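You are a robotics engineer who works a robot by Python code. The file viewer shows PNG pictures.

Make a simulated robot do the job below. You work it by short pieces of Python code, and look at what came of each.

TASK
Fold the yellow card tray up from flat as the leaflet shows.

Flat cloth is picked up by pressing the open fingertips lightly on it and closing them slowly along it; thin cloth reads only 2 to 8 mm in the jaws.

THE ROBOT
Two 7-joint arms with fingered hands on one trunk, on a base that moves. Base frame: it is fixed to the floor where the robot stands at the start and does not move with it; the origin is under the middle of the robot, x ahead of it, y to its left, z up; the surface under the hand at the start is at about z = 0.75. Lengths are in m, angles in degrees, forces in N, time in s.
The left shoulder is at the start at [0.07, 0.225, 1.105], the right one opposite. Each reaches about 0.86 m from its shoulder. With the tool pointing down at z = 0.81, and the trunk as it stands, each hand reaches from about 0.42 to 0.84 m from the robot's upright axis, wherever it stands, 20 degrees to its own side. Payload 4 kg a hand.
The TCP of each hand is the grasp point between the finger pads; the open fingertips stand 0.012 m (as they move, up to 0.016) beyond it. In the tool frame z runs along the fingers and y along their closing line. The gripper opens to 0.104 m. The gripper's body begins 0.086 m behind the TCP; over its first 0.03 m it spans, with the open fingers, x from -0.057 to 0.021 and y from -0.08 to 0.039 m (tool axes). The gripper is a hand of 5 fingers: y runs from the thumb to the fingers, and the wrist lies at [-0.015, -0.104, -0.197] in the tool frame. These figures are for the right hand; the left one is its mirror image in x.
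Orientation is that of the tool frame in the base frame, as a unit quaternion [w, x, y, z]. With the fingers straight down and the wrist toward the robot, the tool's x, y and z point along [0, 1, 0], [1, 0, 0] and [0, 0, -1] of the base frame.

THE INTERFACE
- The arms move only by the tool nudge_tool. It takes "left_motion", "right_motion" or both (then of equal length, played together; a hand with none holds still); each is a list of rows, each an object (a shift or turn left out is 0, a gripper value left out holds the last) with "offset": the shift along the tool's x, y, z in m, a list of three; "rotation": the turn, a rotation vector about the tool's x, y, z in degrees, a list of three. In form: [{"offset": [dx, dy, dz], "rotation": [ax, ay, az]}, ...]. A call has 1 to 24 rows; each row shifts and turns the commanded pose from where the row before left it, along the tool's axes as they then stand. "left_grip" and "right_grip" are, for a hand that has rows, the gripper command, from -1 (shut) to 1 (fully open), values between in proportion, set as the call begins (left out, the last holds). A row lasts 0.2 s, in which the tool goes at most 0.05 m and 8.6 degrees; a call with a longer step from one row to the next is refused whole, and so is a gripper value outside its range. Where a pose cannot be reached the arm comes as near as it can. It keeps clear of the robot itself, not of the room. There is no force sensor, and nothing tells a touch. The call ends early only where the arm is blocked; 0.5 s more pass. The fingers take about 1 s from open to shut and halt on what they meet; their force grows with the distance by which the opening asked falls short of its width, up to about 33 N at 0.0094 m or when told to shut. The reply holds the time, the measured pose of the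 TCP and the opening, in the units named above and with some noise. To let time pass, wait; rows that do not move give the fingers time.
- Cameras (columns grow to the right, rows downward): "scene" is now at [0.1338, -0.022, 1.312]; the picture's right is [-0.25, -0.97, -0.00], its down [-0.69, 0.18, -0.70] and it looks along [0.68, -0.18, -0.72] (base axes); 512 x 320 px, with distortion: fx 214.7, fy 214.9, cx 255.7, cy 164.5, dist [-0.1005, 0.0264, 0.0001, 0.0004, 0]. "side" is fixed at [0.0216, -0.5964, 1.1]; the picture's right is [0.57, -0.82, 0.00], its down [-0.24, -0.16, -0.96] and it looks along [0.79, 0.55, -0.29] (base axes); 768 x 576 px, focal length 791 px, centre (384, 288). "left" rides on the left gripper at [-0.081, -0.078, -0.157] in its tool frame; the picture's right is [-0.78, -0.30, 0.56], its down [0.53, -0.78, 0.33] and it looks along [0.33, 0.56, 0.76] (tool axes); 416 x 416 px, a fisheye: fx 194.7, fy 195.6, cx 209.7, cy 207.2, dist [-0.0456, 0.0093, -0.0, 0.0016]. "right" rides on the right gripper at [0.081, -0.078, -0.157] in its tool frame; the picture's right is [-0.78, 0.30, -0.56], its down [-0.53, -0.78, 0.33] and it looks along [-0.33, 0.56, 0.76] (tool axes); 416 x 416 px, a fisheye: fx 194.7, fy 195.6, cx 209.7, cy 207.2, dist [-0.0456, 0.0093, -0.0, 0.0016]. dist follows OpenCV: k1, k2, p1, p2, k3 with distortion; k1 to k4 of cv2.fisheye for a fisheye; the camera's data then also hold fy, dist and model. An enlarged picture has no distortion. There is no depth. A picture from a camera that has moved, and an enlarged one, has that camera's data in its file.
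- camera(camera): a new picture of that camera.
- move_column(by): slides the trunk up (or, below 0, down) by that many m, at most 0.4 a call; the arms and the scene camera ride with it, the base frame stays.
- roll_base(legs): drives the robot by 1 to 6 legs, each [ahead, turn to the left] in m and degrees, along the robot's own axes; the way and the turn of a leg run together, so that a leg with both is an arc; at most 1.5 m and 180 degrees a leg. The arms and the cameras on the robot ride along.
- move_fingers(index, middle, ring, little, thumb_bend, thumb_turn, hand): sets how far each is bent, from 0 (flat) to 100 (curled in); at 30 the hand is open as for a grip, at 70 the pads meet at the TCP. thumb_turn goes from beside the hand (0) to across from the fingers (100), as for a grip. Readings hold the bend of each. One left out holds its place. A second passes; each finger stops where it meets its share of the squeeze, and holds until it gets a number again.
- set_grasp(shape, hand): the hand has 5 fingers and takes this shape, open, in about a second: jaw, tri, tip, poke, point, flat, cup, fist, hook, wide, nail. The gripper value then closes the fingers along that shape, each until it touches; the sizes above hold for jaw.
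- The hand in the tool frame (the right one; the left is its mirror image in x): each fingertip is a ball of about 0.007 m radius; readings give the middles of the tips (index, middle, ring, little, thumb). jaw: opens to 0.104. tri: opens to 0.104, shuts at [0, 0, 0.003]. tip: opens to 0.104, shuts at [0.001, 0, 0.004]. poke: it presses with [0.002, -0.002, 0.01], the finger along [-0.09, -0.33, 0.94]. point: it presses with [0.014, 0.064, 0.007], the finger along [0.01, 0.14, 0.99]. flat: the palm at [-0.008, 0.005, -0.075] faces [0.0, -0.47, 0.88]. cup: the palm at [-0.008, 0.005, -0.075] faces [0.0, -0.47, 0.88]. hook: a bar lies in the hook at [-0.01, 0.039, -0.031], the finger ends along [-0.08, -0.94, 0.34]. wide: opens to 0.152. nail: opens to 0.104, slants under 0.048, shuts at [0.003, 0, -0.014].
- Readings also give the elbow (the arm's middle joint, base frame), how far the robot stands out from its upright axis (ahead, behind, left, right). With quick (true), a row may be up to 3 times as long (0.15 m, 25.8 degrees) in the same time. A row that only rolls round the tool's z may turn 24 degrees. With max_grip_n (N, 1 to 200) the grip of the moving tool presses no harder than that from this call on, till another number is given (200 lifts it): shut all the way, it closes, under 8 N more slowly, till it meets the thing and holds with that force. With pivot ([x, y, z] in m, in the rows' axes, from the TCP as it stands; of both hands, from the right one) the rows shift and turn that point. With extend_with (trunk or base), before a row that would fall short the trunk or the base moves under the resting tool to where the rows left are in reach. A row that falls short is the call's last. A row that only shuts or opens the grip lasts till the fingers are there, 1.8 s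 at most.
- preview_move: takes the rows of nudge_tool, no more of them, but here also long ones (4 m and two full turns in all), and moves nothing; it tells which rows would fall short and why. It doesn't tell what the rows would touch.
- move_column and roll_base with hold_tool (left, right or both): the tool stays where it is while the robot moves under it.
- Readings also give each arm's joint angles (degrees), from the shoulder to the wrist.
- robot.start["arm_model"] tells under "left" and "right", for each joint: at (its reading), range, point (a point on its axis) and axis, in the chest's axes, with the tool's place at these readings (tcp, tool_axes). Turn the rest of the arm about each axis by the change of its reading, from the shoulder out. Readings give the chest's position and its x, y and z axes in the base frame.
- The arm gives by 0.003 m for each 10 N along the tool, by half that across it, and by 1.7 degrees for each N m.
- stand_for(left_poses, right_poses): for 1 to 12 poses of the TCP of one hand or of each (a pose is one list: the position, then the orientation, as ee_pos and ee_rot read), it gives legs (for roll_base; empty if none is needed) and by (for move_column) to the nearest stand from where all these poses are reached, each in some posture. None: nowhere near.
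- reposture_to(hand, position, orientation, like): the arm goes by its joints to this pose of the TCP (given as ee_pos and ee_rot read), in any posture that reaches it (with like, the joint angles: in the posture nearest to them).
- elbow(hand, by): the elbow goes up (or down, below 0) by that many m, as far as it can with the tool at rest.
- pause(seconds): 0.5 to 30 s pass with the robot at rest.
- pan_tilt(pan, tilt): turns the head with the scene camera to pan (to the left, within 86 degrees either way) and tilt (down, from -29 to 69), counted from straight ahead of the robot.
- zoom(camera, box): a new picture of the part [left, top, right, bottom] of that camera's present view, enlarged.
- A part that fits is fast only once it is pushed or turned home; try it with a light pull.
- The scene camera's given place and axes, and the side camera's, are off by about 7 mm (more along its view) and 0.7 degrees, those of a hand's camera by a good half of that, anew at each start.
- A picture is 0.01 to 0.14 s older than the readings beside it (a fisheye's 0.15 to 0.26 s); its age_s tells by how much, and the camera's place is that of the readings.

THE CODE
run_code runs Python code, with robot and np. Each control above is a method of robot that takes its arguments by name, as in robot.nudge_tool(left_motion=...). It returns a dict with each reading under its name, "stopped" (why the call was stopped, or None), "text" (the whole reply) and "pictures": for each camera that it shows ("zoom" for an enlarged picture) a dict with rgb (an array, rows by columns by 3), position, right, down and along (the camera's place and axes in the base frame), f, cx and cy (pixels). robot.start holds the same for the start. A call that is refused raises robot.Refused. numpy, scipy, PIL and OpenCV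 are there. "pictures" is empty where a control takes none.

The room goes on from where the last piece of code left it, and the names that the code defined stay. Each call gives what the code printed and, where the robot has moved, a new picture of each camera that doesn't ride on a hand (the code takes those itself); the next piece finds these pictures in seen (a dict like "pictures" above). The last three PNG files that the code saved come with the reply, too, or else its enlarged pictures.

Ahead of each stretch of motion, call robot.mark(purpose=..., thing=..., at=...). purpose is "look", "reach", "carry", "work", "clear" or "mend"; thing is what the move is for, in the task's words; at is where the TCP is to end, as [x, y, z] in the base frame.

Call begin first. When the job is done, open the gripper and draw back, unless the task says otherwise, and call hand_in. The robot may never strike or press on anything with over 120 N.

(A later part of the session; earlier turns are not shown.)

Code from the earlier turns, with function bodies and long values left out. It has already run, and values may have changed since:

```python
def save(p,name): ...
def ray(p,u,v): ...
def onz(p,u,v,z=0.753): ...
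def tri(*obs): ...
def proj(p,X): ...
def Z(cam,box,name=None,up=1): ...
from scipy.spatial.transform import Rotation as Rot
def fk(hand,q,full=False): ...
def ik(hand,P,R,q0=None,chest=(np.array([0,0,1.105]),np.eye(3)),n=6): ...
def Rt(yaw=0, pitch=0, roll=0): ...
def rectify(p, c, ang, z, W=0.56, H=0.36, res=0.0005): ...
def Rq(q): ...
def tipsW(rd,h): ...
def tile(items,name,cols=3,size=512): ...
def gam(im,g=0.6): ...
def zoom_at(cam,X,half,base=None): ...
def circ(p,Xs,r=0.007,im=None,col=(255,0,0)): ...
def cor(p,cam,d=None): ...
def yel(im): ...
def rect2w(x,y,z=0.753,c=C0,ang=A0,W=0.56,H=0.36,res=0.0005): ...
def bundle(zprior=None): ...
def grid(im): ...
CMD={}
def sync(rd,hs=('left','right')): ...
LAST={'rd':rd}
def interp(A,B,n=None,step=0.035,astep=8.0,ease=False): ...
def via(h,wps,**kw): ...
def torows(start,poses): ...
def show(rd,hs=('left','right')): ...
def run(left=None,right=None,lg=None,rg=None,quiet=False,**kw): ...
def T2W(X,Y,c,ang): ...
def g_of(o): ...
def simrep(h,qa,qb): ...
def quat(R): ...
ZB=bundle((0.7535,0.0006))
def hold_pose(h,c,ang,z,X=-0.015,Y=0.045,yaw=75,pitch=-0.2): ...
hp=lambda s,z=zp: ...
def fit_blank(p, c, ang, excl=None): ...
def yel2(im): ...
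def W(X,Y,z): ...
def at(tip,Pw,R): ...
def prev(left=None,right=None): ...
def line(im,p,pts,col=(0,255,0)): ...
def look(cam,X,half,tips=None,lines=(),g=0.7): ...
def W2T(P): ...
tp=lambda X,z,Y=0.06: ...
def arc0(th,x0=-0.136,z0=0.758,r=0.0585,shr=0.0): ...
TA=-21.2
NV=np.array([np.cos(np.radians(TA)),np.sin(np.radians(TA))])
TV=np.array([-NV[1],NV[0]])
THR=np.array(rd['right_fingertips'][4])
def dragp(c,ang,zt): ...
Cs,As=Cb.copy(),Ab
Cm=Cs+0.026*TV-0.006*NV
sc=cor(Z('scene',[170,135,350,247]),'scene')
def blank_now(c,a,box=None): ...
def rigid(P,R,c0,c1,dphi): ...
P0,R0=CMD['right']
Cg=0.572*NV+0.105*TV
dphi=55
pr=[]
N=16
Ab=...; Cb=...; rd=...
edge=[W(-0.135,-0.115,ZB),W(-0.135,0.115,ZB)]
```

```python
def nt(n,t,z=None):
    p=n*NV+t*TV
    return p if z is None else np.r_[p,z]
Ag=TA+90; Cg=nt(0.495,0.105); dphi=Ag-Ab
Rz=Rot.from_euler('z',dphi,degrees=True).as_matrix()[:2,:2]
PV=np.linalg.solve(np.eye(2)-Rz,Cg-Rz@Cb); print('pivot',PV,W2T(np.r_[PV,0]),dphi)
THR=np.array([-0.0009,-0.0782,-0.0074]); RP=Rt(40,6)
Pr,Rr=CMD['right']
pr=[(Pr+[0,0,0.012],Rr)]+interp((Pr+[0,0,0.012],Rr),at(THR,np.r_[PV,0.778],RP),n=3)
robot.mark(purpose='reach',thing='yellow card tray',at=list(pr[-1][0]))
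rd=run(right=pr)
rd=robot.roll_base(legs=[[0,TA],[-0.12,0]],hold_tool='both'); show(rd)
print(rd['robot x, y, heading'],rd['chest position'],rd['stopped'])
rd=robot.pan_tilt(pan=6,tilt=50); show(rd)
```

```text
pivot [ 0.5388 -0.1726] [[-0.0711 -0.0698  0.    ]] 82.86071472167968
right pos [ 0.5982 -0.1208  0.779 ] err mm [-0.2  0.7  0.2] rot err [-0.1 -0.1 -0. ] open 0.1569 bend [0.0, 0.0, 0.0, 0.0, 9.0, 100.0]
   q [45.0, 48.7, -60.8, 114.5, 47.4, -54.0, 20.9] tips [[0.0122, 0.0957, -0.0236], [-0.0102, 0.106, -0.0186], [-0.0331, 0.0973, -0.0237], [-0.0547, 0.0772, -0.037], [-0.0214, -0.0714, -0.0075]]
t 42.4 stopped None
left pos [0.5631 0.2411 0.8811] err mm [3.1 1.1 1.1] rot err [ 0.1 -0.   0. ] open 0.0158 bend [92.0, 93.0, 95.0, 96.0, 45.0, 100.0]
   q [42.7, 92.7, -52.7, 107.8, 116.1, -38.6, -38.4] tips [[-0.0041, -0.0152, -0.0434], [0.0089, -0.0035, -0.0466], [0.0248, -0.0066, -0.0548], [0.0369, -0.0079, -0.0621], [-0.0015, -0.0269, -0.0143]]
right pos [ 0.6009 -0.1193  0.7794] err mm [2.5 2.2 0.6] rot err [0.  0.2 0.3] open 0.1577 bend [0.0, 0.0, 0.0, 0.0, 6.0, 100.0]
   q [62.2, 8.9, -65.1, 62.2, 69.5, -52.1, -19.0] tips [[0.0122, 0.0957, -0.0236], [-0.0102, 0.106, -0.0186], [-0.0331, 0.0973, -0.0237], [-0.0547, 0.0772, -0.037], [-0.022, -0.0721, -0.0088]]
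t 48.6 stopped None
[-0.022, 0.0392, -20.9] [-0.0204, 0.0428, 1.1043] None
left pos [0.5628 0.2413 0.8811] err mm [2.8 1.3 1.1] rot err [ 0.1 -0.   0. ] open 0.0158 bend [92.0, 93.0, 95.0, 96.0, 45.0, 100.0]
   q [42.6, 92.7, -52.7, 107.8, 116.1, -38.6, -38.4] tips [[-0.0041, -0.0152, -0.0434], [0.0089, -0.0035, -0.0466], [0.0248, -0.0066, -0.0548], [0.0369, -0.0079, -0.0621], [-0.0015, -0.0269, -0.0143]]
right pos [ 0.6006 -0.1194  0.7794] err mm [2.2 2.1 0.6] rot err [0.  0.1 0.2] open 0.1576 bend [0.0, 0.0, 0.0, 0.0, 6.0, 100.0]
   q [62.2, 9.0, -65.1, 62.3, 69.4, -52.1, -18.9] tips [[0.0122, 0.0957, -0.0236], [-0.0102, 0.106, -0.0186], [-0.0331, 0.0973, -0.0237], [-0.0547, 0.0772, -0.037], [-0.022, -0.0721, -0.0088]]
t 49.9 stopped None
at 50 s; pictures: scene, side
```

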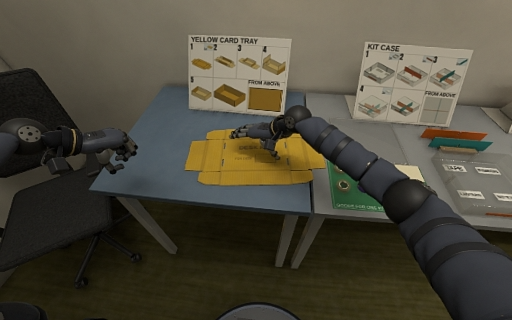

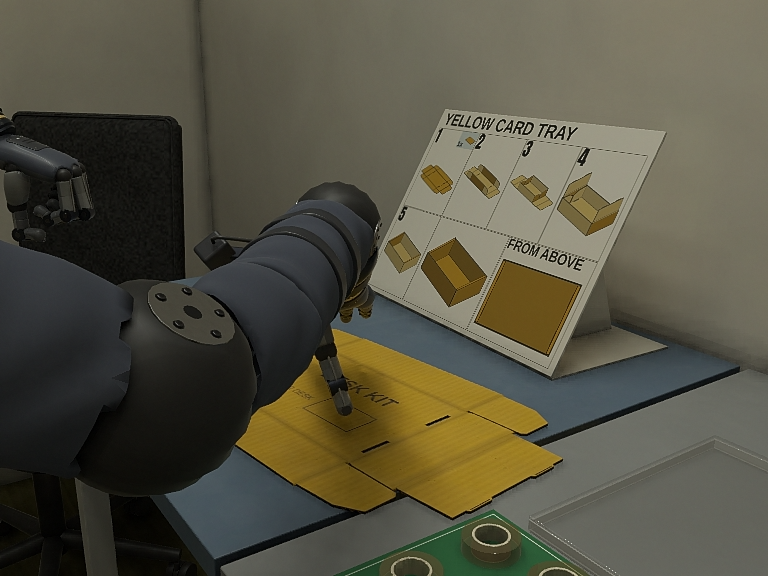

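```python
sync(rd)
c_,a_,cc=blank_now(Cb,Ab); print(c_,a_,cc,Cb,Ab)
rd=robot.move_fingers(index=30,hand='left'); show(rd,['left'])
IX=np.array(rd['left_fingertips'][0]); THR=np.array(rd['right_fingertips'][4])
ch=(np.array(rd['chest position']),np.array(rd['chest axes']).T)
RL0=Rt(TA-20,0)
pl=via('left',[at(IX,W(0.092,0.212,0.785),RL0)],ease=True)
pl+=interp(pl[-1],at(IX,W(0.089,0.212,0.758),RL0),n=3,ease=True)
pr=via('right',[at(THR,np.r_[PV,0.7585],RP)],n=4,ease=True)
def swing(ph,z=0.758):
    Rz=Rot.from_euler('z',ph,degrees=True).as_matrix()[:2,:2]
    p=PV+Rz@(T2W(0.0795,0.212,Cb,Ab)-PV)
    zz=z-0.006*np.clip((0.400-p@NV)/0.02,0,1)
    return at(IX,np.r_[p,zz],Rt(TA-20-65*max(ph,0)/83,0))
q=rd['left_joint angles']
for ph in (0,20,40,60,83):
    e,q=ik('left',*swing(ph),q0=[45,40,-50,90,70,-60,0],chest=ch,n=2); print(ph,round(e,1),q.round(0))
print(len(pl)); prev(left=pl+[swing(p) for p in np.linspace(6,83,24-len(pl))],right=pr)
```

```text
[ 0.6272 -0.1225] -13.606404304504395 0.8873036192919427 [ 0.6247 -0.1222] -14.060714721679688
left pos [0.5628 0.2413 0.8811] err mm [0. 0. 0.] rot err [0. 0. 0.] open 0.0261 bend [72.0, 93.0, 95.0, 96.0, 45.0, 100.0]
   q [42.6, 92.7, -52.7, 107.8, 116.1, -38.6, -38.4] tips [[-0.0057, 0.0133, -0.0081], [0.0089, -0.0035, -0.0466], [0.0248, -0.0066, -0.0548], [0.0369, -0.0079, -0.0621], [-0.0015, -0.0269, -0.0143]]
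t 51.1 stopped None
0 0.0 [ 57.  37. -54.  58.  66. -52.  -9.]
20 0.0 [ 39.  50. -38.  81.  74. -58. -24.]
40 0.0 [ 24.  63. -34. 100.  85. -56. -34.]
60 0.0 [ 13.  69. -32. 116.  87. -53. -40.]
83 0.0 [ 28.  66. -56. 130.  78. -53. -35.]
14
every row is in reach
at 51 s; pictures: scene, side, 159_zoom.png
```

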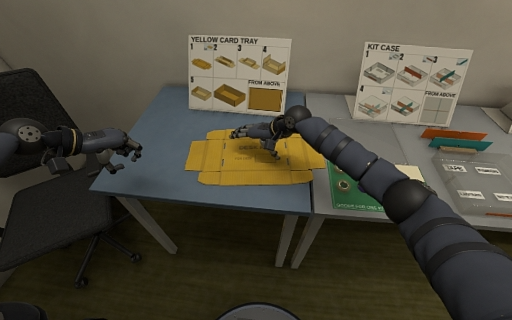

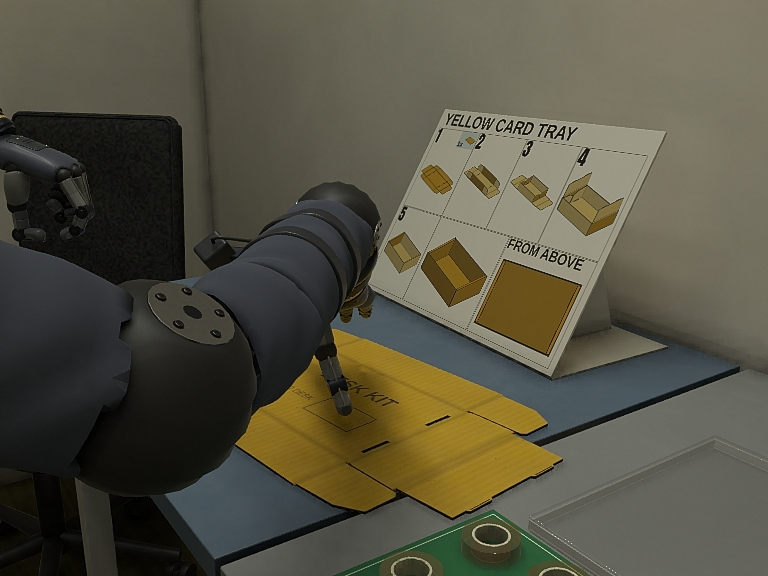

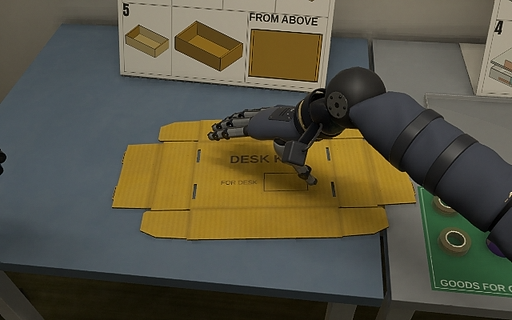

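```python
IX=np.array([-0.0007,0.0577,0.0035])
pl=via('left',[at(IX,W(0.092,0.212,0.782),RL0)],ease=True)
robot.mark(purpose='reach',thing='yellow card tray',at=list(pl[-1][0]))
rd=run(left=pl,right=pr)
print(W2T(tipsW(rd,'left')));print(W2T(tipsW(rd,'right')))
```

```text
left pos [0.722  0.0988 0.7861] err mm [-0.5 -0.8  0.6] rot err [0.1 0.  0.2] open 0.0703 bend [32.0, 93.0, 95.0, 96.0, 44.0, 100.0]
   q [59.1, 46.1, -58.8, 71.0, 68.6, -53.3, -1.4] tips [[-0.006, 0.0556, 0.0039], [0.0089, -0.0035, -0.0466], [0.0248, -0.0066, -0.0548], [0.0369, -0.0079, -0.0621], [-0.0015, -0.0269, -0.0143]]
right pos [ 0.579  -0.111   0.7571] err mm [-1.3 -1.9 -0.2] rot err [-0.1  0.2  0.2] open 0.1561 bend [0.0, 0.0, 0.0, 0.0, 12.0, 100.0]
   q [58.9, 10.8, -66.5, 67.3, 65.8, -50.5, -15.1] tips [[0.0122, 0.0957, -0.0236], [-0.0102, 0.106, -0.0186], [-0.0331, 0.0973, -0.0237], [-0.0547, 0.0772, -0.037], [-0.0313, -0.0685, -0.0094]]
t 53.4 stopped None
[[0.0875 0.2075 0.7821]
 [0.0416 0.2475 0.8327]
 [0.0461 0.2631 0.8409]
 [0.0504 0.2744 0.8482]
 [0.016  0.2489 0.8004]]
[[-0.0027  0.0822  0.7903]
 [ 0.0218  0.0778  0.7863]
 [ 0.035   0.057   0.7905]
 [ 0.04    0.0271  0.8017]
 [-0.0621 -0.0746  0.7595]]
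at 53 s; pictures: scene, side
```

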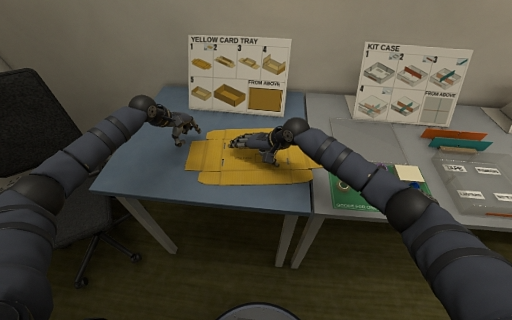

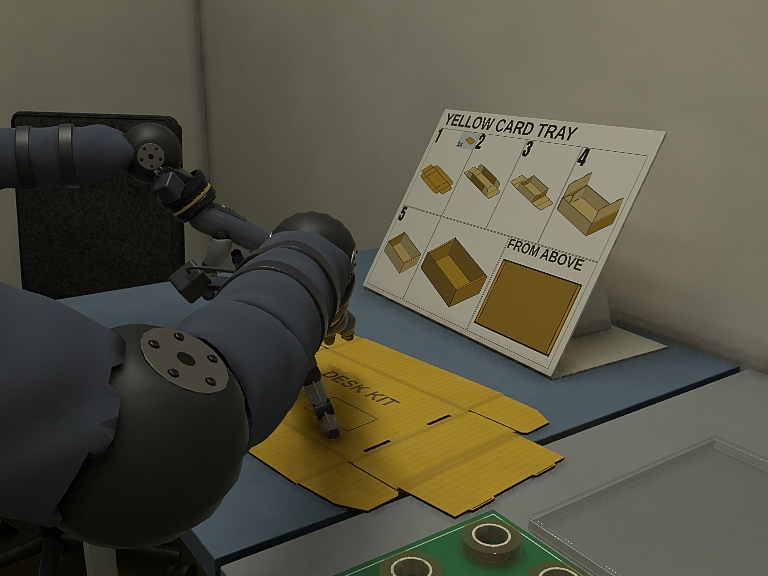

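```python
IX=np.array(rd['left_fingertips'][0])
C_sw,A_sw=Cb.copy(),Ab
def swing(ph,z=0.7578):
    Rz=Rot.from_euler('z',ph,degrees=True).as_matrix()[:2,:2]
    p=PV+Rz@(T2W(0.0795,0.212,C_sw,A_sw)-PV)
    zz=z-0.006*np.clip((0.400-p@NV)/0.02,0,1)
    return at(IX,np.r_[p,zz],Rt(TA-20-65*max(ph,0)/83,0))
pl=via('left',[swing(-2)],n=3,ease=True)+[swing(p) for p in (-0.5,1.5,5,10,15,20,25,30,35,39,42)]
robot.mark(purpose='carry',thing='yellow card tray',at=list(swing(83)[0]))
rd=run(left=pl)
Rz=Rot.from_euler('z',42,degrees=True).as_matrix()[:2,:2]; Ce=PV+Rz@(C_sw-PV)
Cb,Ab,cc=blank_now(Ce,A_sw+42); print(Cb,Ab,cc,Cb@NV,Cb@TV,'expected',Ce,A_sw+42)
print(W2T(tipsW(rd,'left')[0]));print(W2T(tipsW(rd,'right')[4]))
tile([grid(rectify(LAST['sc'],Cb,Ab,ZB))],'b.png',1)
```

```text
left pos [0.5307 0.2025 0.7612] err mm [ 0.3  0.5 -0.5] rot err [ 0.2 -0.3  0.2] open 0.0726 bend [30.0, 93.0, 95.0, 96.0, 45.0, 100.0]
   q [33.9, 78.0, -52.5, 104.4, 99.2, -44.4, -41.1] tips [[-0.0056, 0.0597, 0.0028], [0.0089, -0.0035, -0.0466], [0.0248, -0.0066, -0.0548], [0.0369, -0.0079, -0.0621], [-0.0015, -0.0269, -0.0143]]
t 56.7 stopped None
[ 0.627  -0.1217] -14.153034210205078 0.9278447676257667 0.628605465264006 0.11332065005410169 expected [ 0.5689 -0.0777] 27.939285278320312
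[[-0.1474  0.2364  0.7583]]
[[-0.0764 -0.0739  0.7601]]
at 57 s; pictures: scene, side, b.png
```

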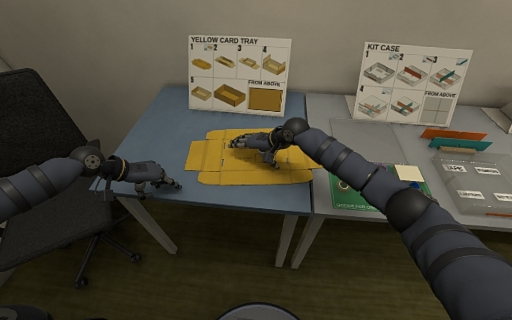

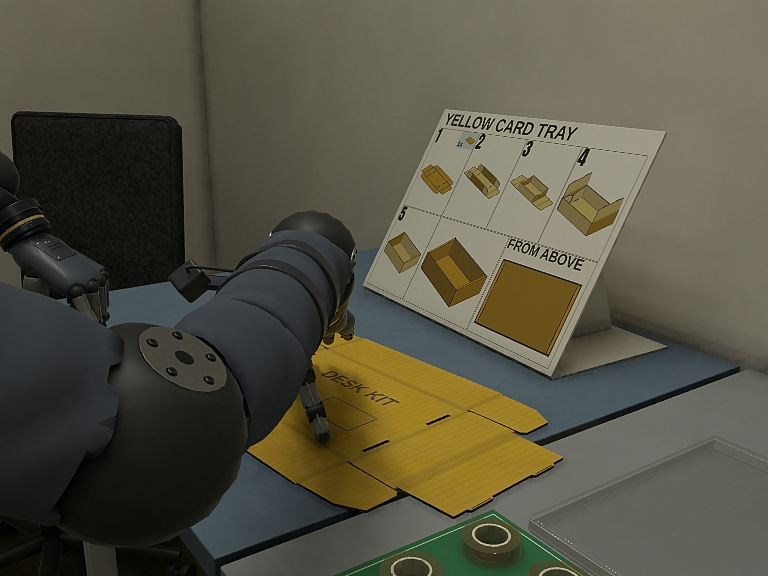

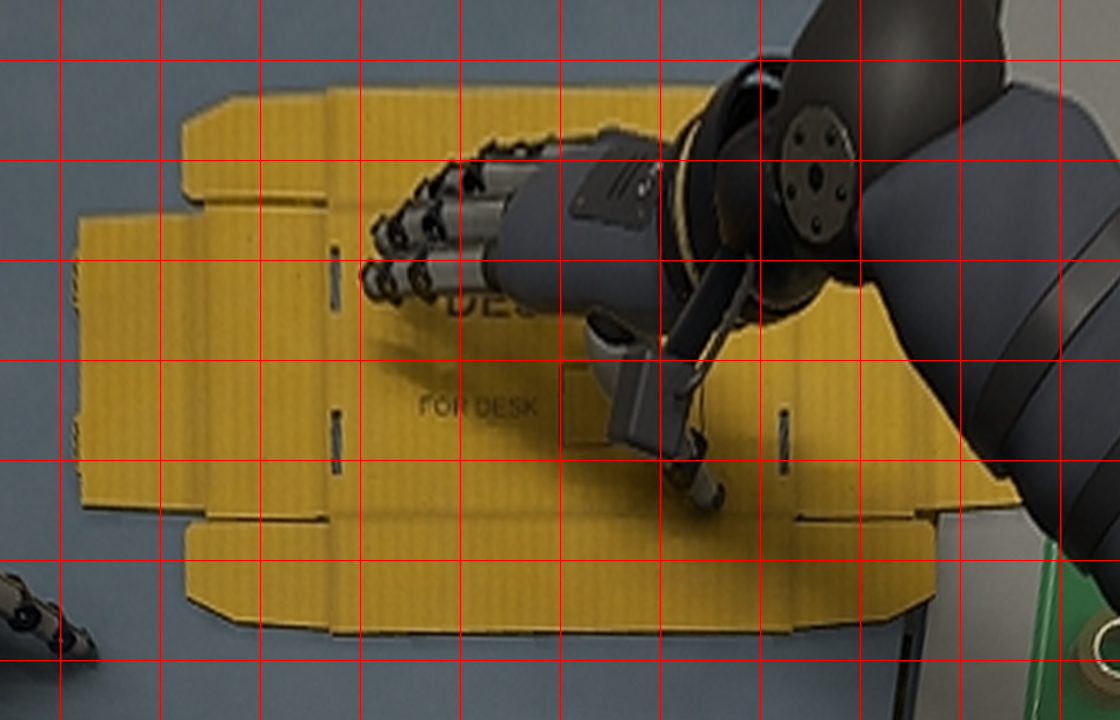

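```python
IX=np.array([-0.0056,0.059,0.0032])
C_sw,A_sw=Cb.copy(),Ab
zs=0.7535
def up(p,dz): return (p[0]+[0,0,dz],p[1])
pl=[up(swing(40,zs),0.018)]+[up(swing(p,zs),0.024) for p in (33,25,17,9,2)]+[up(swing(-2,zs),0.018),up(swing(-2.3,zs),0.007),swing(-2,zs)]
robot.mark(purpose='mend',thing='yellow card tray',at=list(swing(-2,zs)[0]))
rd=run(left=pl); print(W2T(tipsW(rd,'left')[0]))
robot.mark(purpose='carry',thing='yellow card tray',at=list(swing(83,zs)[0]))
rd=run(left=[swing(p,zs) for p in (-0.7,0.7,2.5,5,7)])
Cb,Ab,cc=blank_now(Cb,Ab+4); print(Cb,Ab,cc,Cb@NV,Cb@TV)
Tl=tipsW(rd,'left');print(W2T(Tl[0]));print(W2T(tipsW(rd,'right')[4]))
tile([look('left',Tl[0],40,Tl[[0]]),look('right',Tl[0],35,Tl[[0]])],'b.png',2)
```

```text
left pos [0.7241 0.0991 0.7583] err mm [ 0.7 -0.7  1.6] rot err [-0.3 -0.2 -0.4] open 0.0719 bend [31.0, 93.0, 95.0, 96.0, 45.0, 100.0]
   q [56.5, 44.6, -58.1, 68.1, 68.7, -50.2, -4.3] tips [[-0.0058, 0.0579, 0.0028], [0.0089, -0.0035, -0.0466], [0.0248, -0.0066, -0.0548], [0.0369, -0.0079, -0.0621], [-0.0015, -0.0269, -0.0143]]
t 59.1 stopped None
[[0.0889 0.206  0.7559]]
left pos [0.6903 0.1339 0.7598] err mm [ 1.2 -2.   3.1] rot err [-0.2 -0.3 -0.1] open 0.073 bend [29.0, 93.0, 95.0, 96.0, 45.0, 100.0]
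   q [51.8, 52.7, -56.3, 77.1, 74.1, -49.7, -9.9] tips [[-0.0066, 0.059, 0.0028], [0.0089, -0.0035, -0.0466], [0.0248, -0.0066, -0.0548], [0.0369, -0.0079, -0.0621], [-0.0015, -0.0269, -0.0143]]
t 60.6 stopped None
[ 0.6285 -0.117 ] -10.828004837036133 0.9785722716122315 0.6282568410766277 0.11819746622200386
[[0.0575 0.218  0.7574]]
[[-0.0686 -0.0758  0.7601]]
at 61 s; pictures: scene, side, b.png
```

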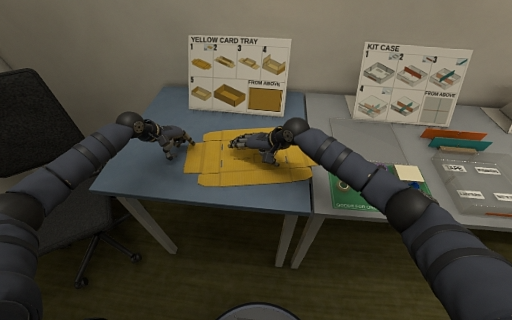

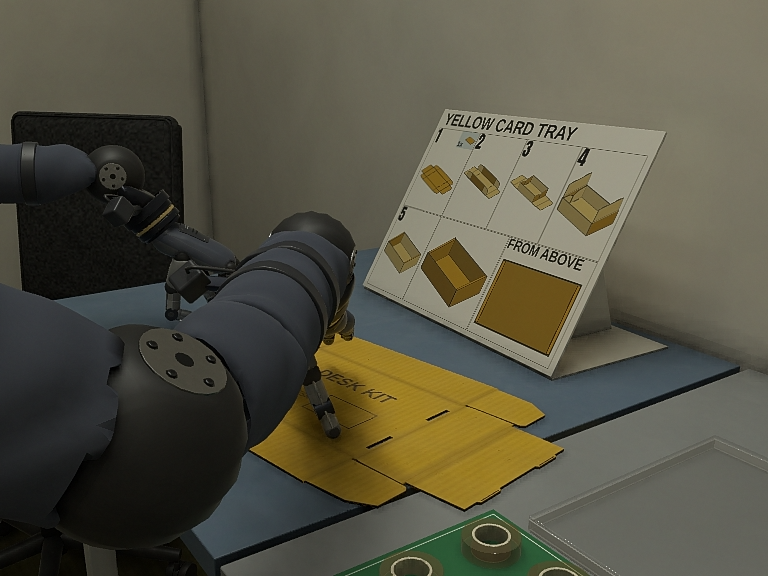

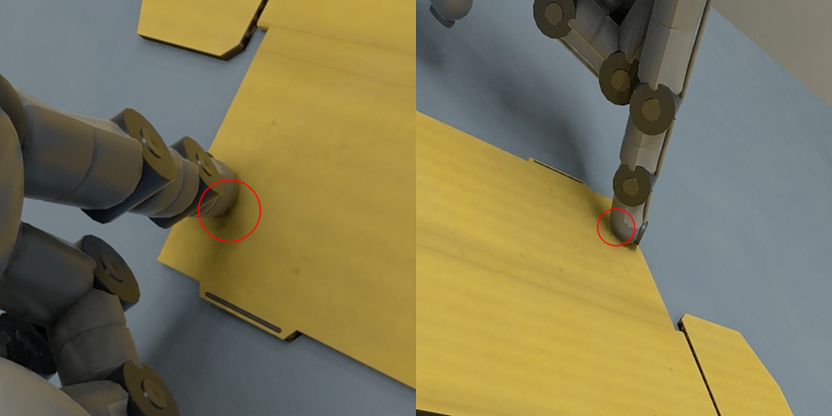

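```python
C_sw,A_sw=Cb.copy(),Ab
IX=np.array([-0.0019,0.0258,-0.0135])
def swing(ph,z=0.7555):
    Rz=Rot.from_euler('z',ph,degrees=True).as_matrix()[:2,:2]
    p=PV+Rz@(T2W(0.0795,0.210,C_sw,A_sw)-PV)
    return at(IX,np.r_[p,z],Rt(TA-8+22*max(ph,0)/32,-10))
for ph in (-2,16,32):
    e,q=ik('left',*swing(ph),q0=[45,30,-50,90,40,-80,30],chest=ch,n=2); print(ph,round(e,1),q.round(0))
P_,R_=CMD['left']
robot.mark(purpose='mend',thing='yellow card tray',at=list(swing(-2)[0]))
rd=run(left=[(P_+[0,0,0.014],R_)],quiet=True)
pl=via('left',[up(swing(-2.5),0.030)],n=5,ease=True)
pl+=[up(swing(-2.5),0.018),up(swing(-2.5),0.006),swing(-2)]
if prev(left=pl+[swing(p) for p in np.linspace(0,32,10)]):
    rd=run(left=pl,lg=g_of(0.038)); Tl=tipsW(rd,'left');print(W2T(Tl[[0,4]]))
    tile([look('left',Tl[0],40,Tl[[0]]),look('right',Tl[0],35,Tl[[0]])],'b.png',2)
```

```text
-2 0.0 [ 58.  33. -52.  57.  55. -64.   7.]
16 0.0 [ 40.  46. -41.  89.  44. -73.  30.]
32 0.0 [ 25.  52. -34. 111.  37. -82.  51.]
every row is in reach
left pos [0.7318 0.0832 0.7492] err mm [0.6 1.1 2.5] rot err [ 0.1 -0.5 -0.2] open 0.038 bend [66.0, 93.0, 95.0, 96.0, 44.0, 100.0]
   q [62.9, 35.8, -62.8, 57.5, 61.4, -59.9, 9.9] tips [[-0.0026, 0.026, -0.0144], [0.0089, -0.0035, -0.0466], [0.0248, -0.0066, -0.0548], [0.0365, -0.0074, -0.062], [-0.0015, -0.0269, -0.0143]]
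t 63.5 stopped None
[[0.0896 0.2046 0.759 ]
 [0.0405 0.2222 0.7678]]
at 64 s; pictures: scene, side, b.png
```

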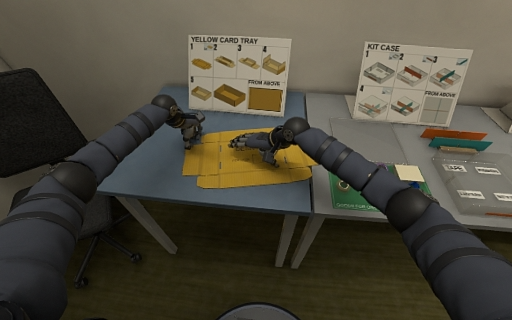

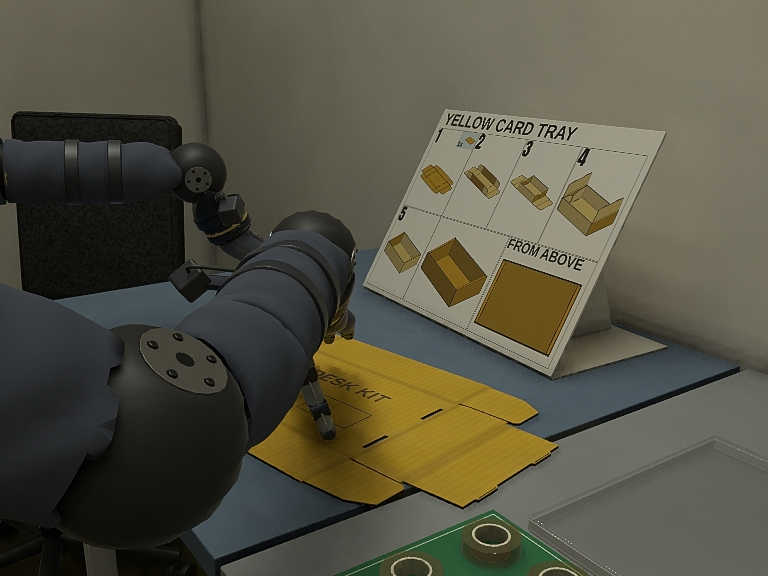

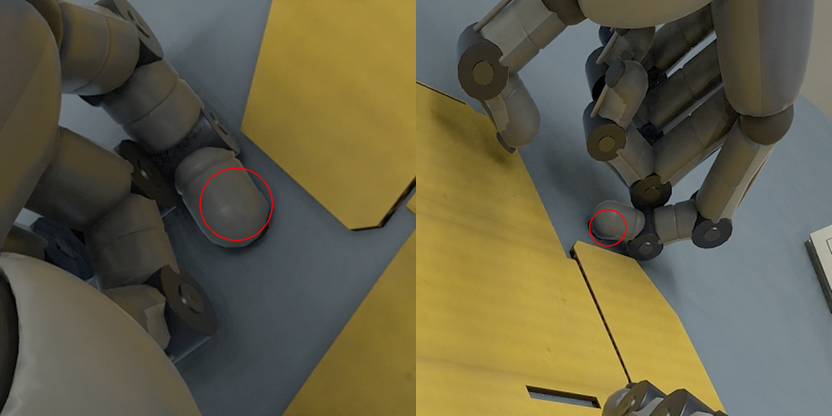

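```python
Cb,Ab,cc=blank_now(Cb,Ab+2); print(Cb,Ab,cc,Cb@NV,Cb@TV)
print(W2T(tipsW(rd,'left')[0]))
robot.mark(purpose='carry',thing='yellow card tray',at=list(swing(32)[0]))
rd=run(left=[swing(p,0.756) for p in (-0.3,1.5,3.5,6,8.5,10)])
Cb,Ab,cc=blank_now(Cb,A_sw+8); print(Cb,Ab,cc,Cb@NV,Cb@TV)
Tl=tipsW(rd,'left');print(W2T(Tl[0]));print(W2T(tipsW(rd,'right')[4]))
tile([look('left',Tl[0],40,Tl[[0]]),look('right',Tl[0],35,Tl[[0]])],'b.png',2)
```

```text
[ 0.625  -0.1112] -9.372702598571777 0.9729874227866279 0.6229064339679893 0.12230105041357012
[[0.0992 0.1971 0.759 ]]
left pos [0.6755 0.1195 0.7482] err mm [0.5 0.6 1. ] rot err [ 0.1 -0.3 -0.1] open 0.0382 bend [66.0, 93.0, 95.0, 96.0, 44.0, 100.0]
   q [56.1, 47.7, -61.9, 79.4, 55.3, -63.3, 28.3] tips [[-0.0018, 0.0258, -0.0142], [0.0089, -0.0035, -0.0466], [0.0248, -0.0066, -0.0548], [0.0365, -0.0074, -0.062], [-0.0015, -0.0269, -0.0143]]
t 65.2 stopped None
[ 0.6127 -0.1045] -4.210813522338867 0.9719614254412597 0.609028577633296 0.12419440569406626
[[0.072  0.2175 0.7578]]
[[-0.0696 -0.0749  0.7601]]
at 65 s; pictures: scene, side, b.png
```

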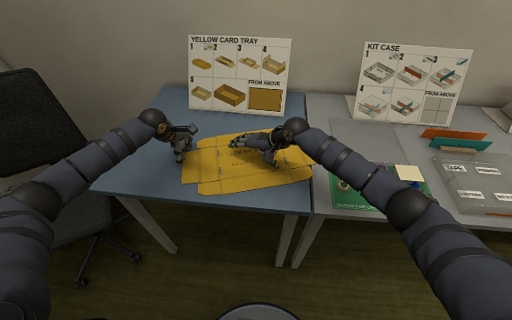

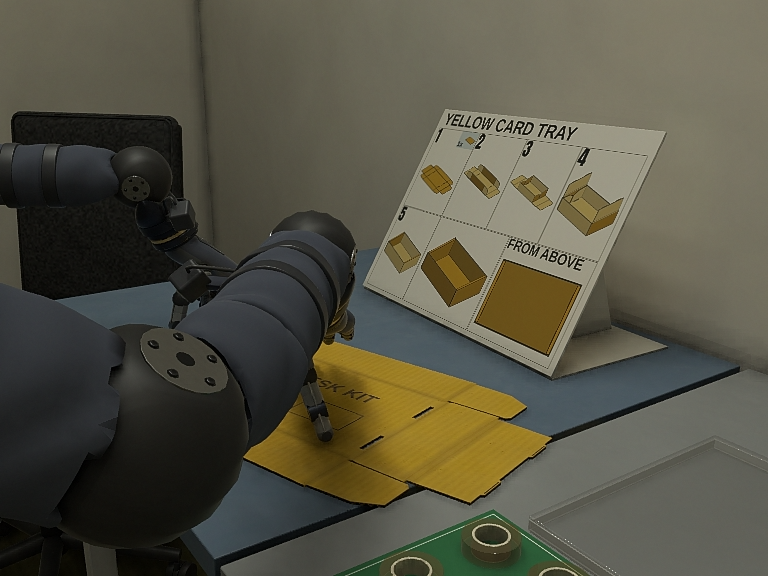

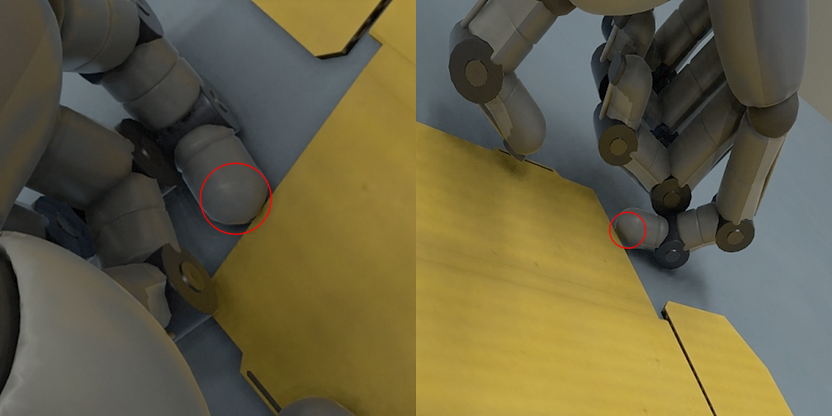

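```python
def rot2(a): return Rot.from_euler('z',a,degrees=True).as_matrix()[:2,:2]
def push_seg(tip,dphi,cor_b,pt_b,yaw1,z,pitch=-10,n=6):
    P0,R0=CMD['left']; p0=(P0+R0@tip)[:2]; cw=T2W(*cor_b,Cb,Ab); pt=T2W(*pt_b,Cb,Ab)
    y0=np.degrees(np.arctan2(R0[1,1],R0[0,1])); out=[]
    for k in range(1,n+1):
        s=k/n; s=0.7*s+0.3*(0.5-0.5*np.cos(np.pi*s))
        p=cw+rot2(dphi*s)@((p0*(1-s)+pt*s)-cw)
        out.append(at(tip,np.r_[p,z],Rt(y0+(yaw1-y0)*s,pitch)))
    return out,cw+rot2(dphi)@(Cb-cw)
def cor_of(c0,a0,c1,a1):
    R=rot2(a1-a0); P=np.linalg.solve(np.eye(2)-R,c1-R@c0); return rot2(-a1)@(P-c1)
c0,a0=Cb.copy(),Ab
pl,Ce=push_seg(IX,16,(-0.058,-0.13),(0.073,0.208),TA+12,0.756)
if prev(left=pl):
    rd=run(left=pl)
    Cb,Ab,cc=blank_now(Ce,Ab+15); print(Cb,Ab,cc,Cb@NV,Cb@TV,'cor',cor_of(c0,a0,Cb,Ab))
    Tl=tipsW(rd,'left');print(W2T(Tl[0]),Tl[0,:2]@NV);print(W2T(tipsW(rd,'right')[4]))
    tile([look('left',Tl[0],40,Tl[[0]]),look('right',Tl[0],35,Tl[[0]])],'b.png',2)
```

```text
every row is in reach
left pos [0.576  0.1349 0.7475] err mm [-1.4  0.8  0.3] rot err [ 0.1 -0.2  0.2] open 0.0375 bend [67.0, 93.0, 95.0, 96.0, 44.0, 100.0]
   q [47.9, 58.4, -62.3, 106.0, 44.2, -71.7, 59.3] tips [[-0.0021, 0.0257, -0.0132], [0.0089, -0.0035, -0.0466], [0.0248, -0.0066, -0.0548], [0.0365, -0.0074, -0.062], [-0.0015, -0.0269, -0.0143]]
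t 67.1 stopped None
[ 0.5841 -0.0958] 14.186016082763672 0.917078850207793 0.5791786813764468 0.12189514267367257 cor [-0.0348 -0.087 ]
[[0.0732 0.2128 0.7561]] 0.5156426673302938
[[-0.0611 -0.0649  0.7607]]
at 67 s; pictures: scene, side, b.png
```

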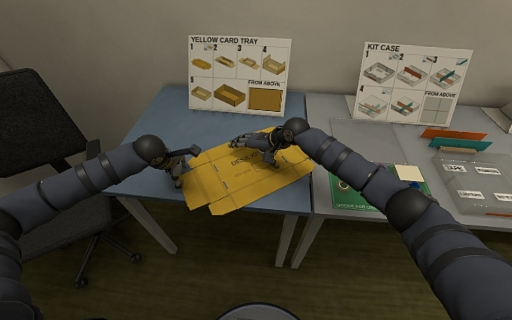

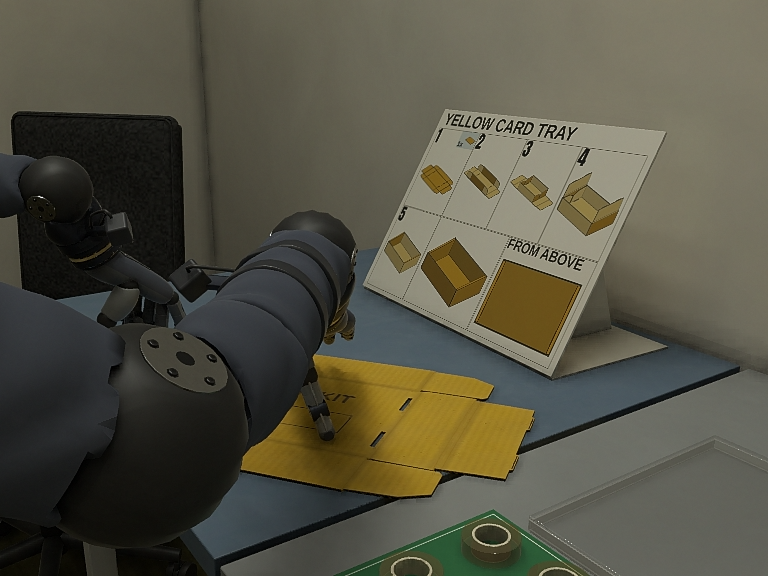

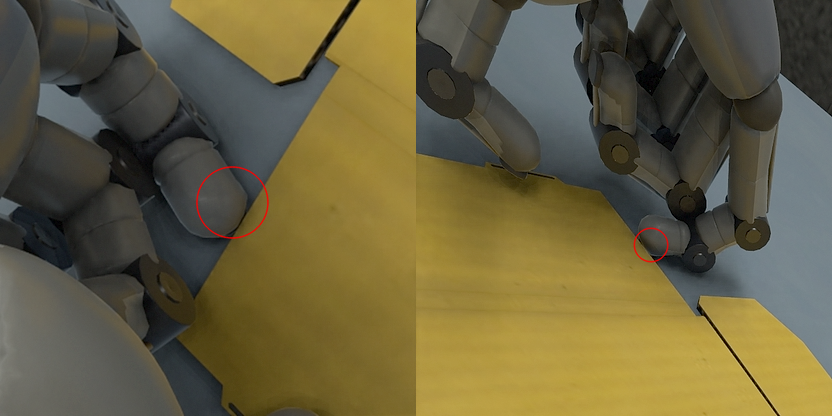

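```python
c0,a0=Cb.copy(),Ab
pl,Ce=push_seg(IX,17,(-0.04,-0.09),(0.073,0.207),TA+26,0.7562)
print((pl[-1][0]+pl[-1][1]@IX)[:2]@NV)
if prev(left=pl):
    rd=run(left=pl)
    Cb,Ab,cc=blank_now(Ce,Ab+17); print(Cb,Ab,cc,Cb@NV,Cb@TV,'cor',cor_of(c0,a0,Cb,Ab))
    Tl=tipsW(rd,'left');print(W2T(Tl[0]),Tl[0,:2]@NV);print(W2T(tipsW(rd,'right')[4]))
    tile([look('left',Tl[0],40,Tl[[0]]),look('right',Tl[0],35,Tl[[0]])],'b.png',2)
    tile([grid(rectify(LAST['sc'],Cb,Ab,ZB))],'a.png',1)
```

```text
0.4323877772874479
every row is in reach
left pos [0.4837 0.1166 0.7489] err mm [ 1.3 -2.7  1.5] rot err [-0.1 -0.1 -0.2] open 0.0372 bend [66.0, 93.0, 95.0, 96.0, 44.0, 100.0]
   q [41.7, 57.3, -62.7, 123.6, 34.6, -88.5, 85.7] tips [[-0.0013, 0.0258, -0.0135], [0.0089, -0.0035, -0.0466], [0.0248, -0.0066, -0.0548], [0.0365, -0.0074, -0.062], [-0.0015, -0.0269, -0.0143]]
t 68.9 stopped None
[ 0.5527 -0.0977] 30.961078643798828 0.8939951185445466 0.5506282861951128 0.10878584169940766 cor [-0.0353 -0.1018]
[[0.0753 0.2058 0.7578]] 0.43433930492855194
[[-0.049  -0.065   0.7596]]
at 69 s; pictures: scene, side, b.png, a.png
```

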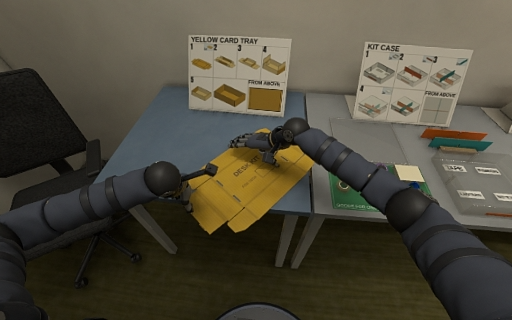

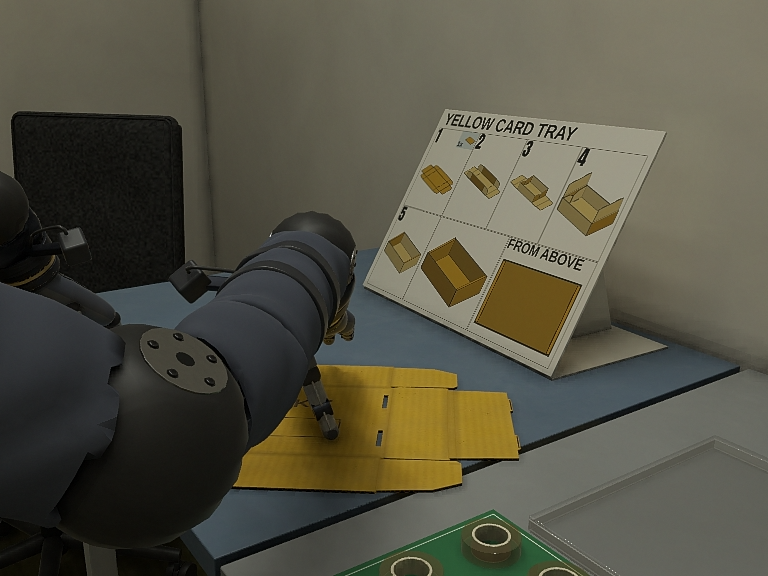

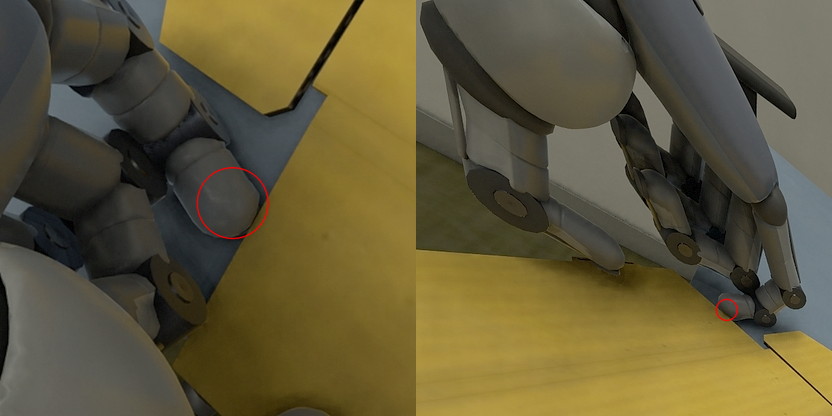

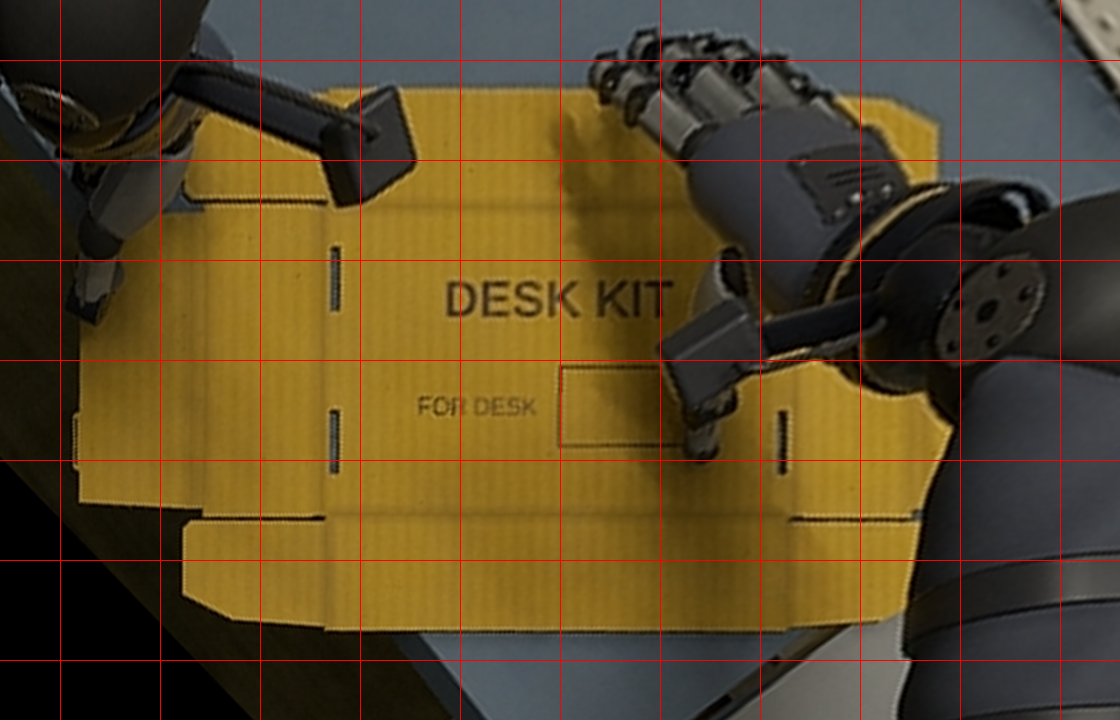

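```python
P_,R_=CMD['left']
TH=np.array([-0.0012,-0.0272,-0.0147])
RLp=Rt(TA-98,0)
robot.mark(purpose='reach',thing='yellow card tray',at=list(at(TH,W(0.150,0.10,0.757),RLp)[0]))
mid=at(TH,W(0.155,0.11,0.795),RLp)
pl=[(P_+[0.004,0.003,0.012],R_)]; pl+=interp(pl[-1],mid,astep=8.4)
print(len(pl))
if prev(left=pl):
    rd=run(left=pl)
    rd=robot.move_fingers(index=92,hand='left'); show(rd,['left']); print(rd['left_elbow'])
```

```text
16
every row is in reach
left pos [0.6163 0.0529 0.7786] err mm [-0.5  0.9 -1.7] rot err [-0.1  0.3  0.1] open 0.0385 bend [66.0, 93.0, 95.0, 96.0, 44.0, 100.0]
   q [63.3, 36.6, -60.5, 58.2, 102.3, -84.7, -83.9] tips [[-0.0016, 0.0268, -0.0143], [0.0089, -0.0035, -0.0466], [0.0248, -0.0066, -0.0548], [0.0365, -0.0074, -0.062], [-0.0015, -0.0269, -0.0143]]
t 72.7 stopped None
left pos [0.6172 0.0518 0.78  ] err mm [ 0.4 -0.2 -0.3] rot err [0.1 0.2 0.2] open 0.0136 bend [88.0, 93.0, 95.0, 96.0, 44.0, 100.0]
   q [63.3, 36.5, -60.6, 58.2, 102.2, -84.6, -83.8] tips [[-0.0047, -0.008, -0.0365], [0.0089, -0.0035, -0.0466], [0.0248, -0.0066, -0.0548], [0.0365, -0.0074, -0.062], [-0.0015, -0.0269, -0.0143]]
t 74.0 stopped None
[0.4242, 0.3063, 0.991]
at 74 s; pictures: scene, side
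```

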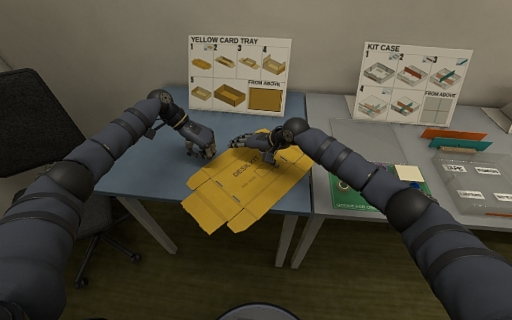

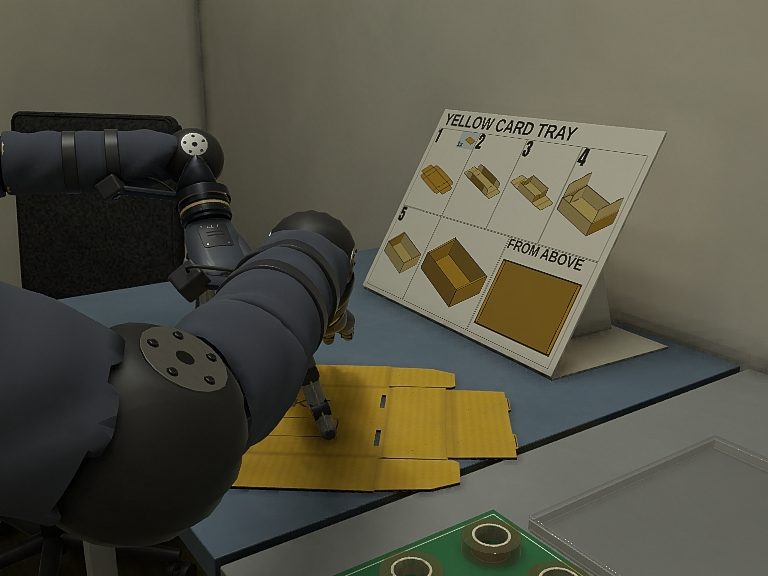

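```python
Cb,Ab,cc=blank_now(Cb,Ab); print(Cb,Ab,cc,Cb@NV,Cb@TV)
c0,a0=Cb.copy(),Ab
st=at(TH,W(0.146,0.108,0.7555),RLp)
pl=via('left',[up(st,0.008)],n=2)+[st]
keep=CMD['left']; CMD['left']=st
p2,Ce=push_seg(TH,18,(-0.03,-0.16),(0.140,0.108),TA-92,0.7555,pitch=0,n=7); CMD['left']=keep
robot.mark(purpose='carry',thing='yellow card tray',at=list(p2[-1][0]))
if prev(left=pl+p2):
    rd=run(left=pl+p2)
    Cb,Ab,cc=blank_now(Ce,Ab+18); print(Cb,Ab,cc,Cb@NV,Cb@TV,'cor',cor_of(c0,a0,Cb,Ab))
    Tl=tipsW(rd,'left');print(W2T(Tl[4]),Tl[4,:2]@NV);print(W2T(tipsW(rd,'right')[4]))
    tile([grid(rectify(LAST['sc'],Cb,Ab,ZB))],'a.png',1)
```

```text
[ 0.5515 -0.0946] 31.126018524169922 0.951536347654858 0.5483468669575594 0.11122734676546844
every row is in reach
left pos [0.5088 0.0295 0.7419] err mm [ 1.3 -1.9  1.1] rot err [ 0.2 -0.2  0.1] open 0.0153 bend [92.0, 93.0, 95.0, 96.0, 44.0, 100.0]
   q [52.2, 47.2, -64.0, 90.0, 97.3, -66.8, -62.3] tips [[-0.0051, -0.0149, -0.0433], [0.0089, -0.0035, -0.0466], [0.0248, -0.0066, -0.0548], [0.0365, -0.0074, -0.062], [-0.0015, -0.0269, -0.0143]]
t 76.5 stopped None
[ 0.514  -0.1154] 51.00676345825195 0.9499216412306574 0.5209586324836682 0.07832225773679465 cor [-0.0259 -0.1213]
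[[0.1347 0.104  0.7563]] 0.4630580034813993
[[-0.0325 -0.0564  0.7608]]
at 77 s; pictures: scene, side, a.png
```

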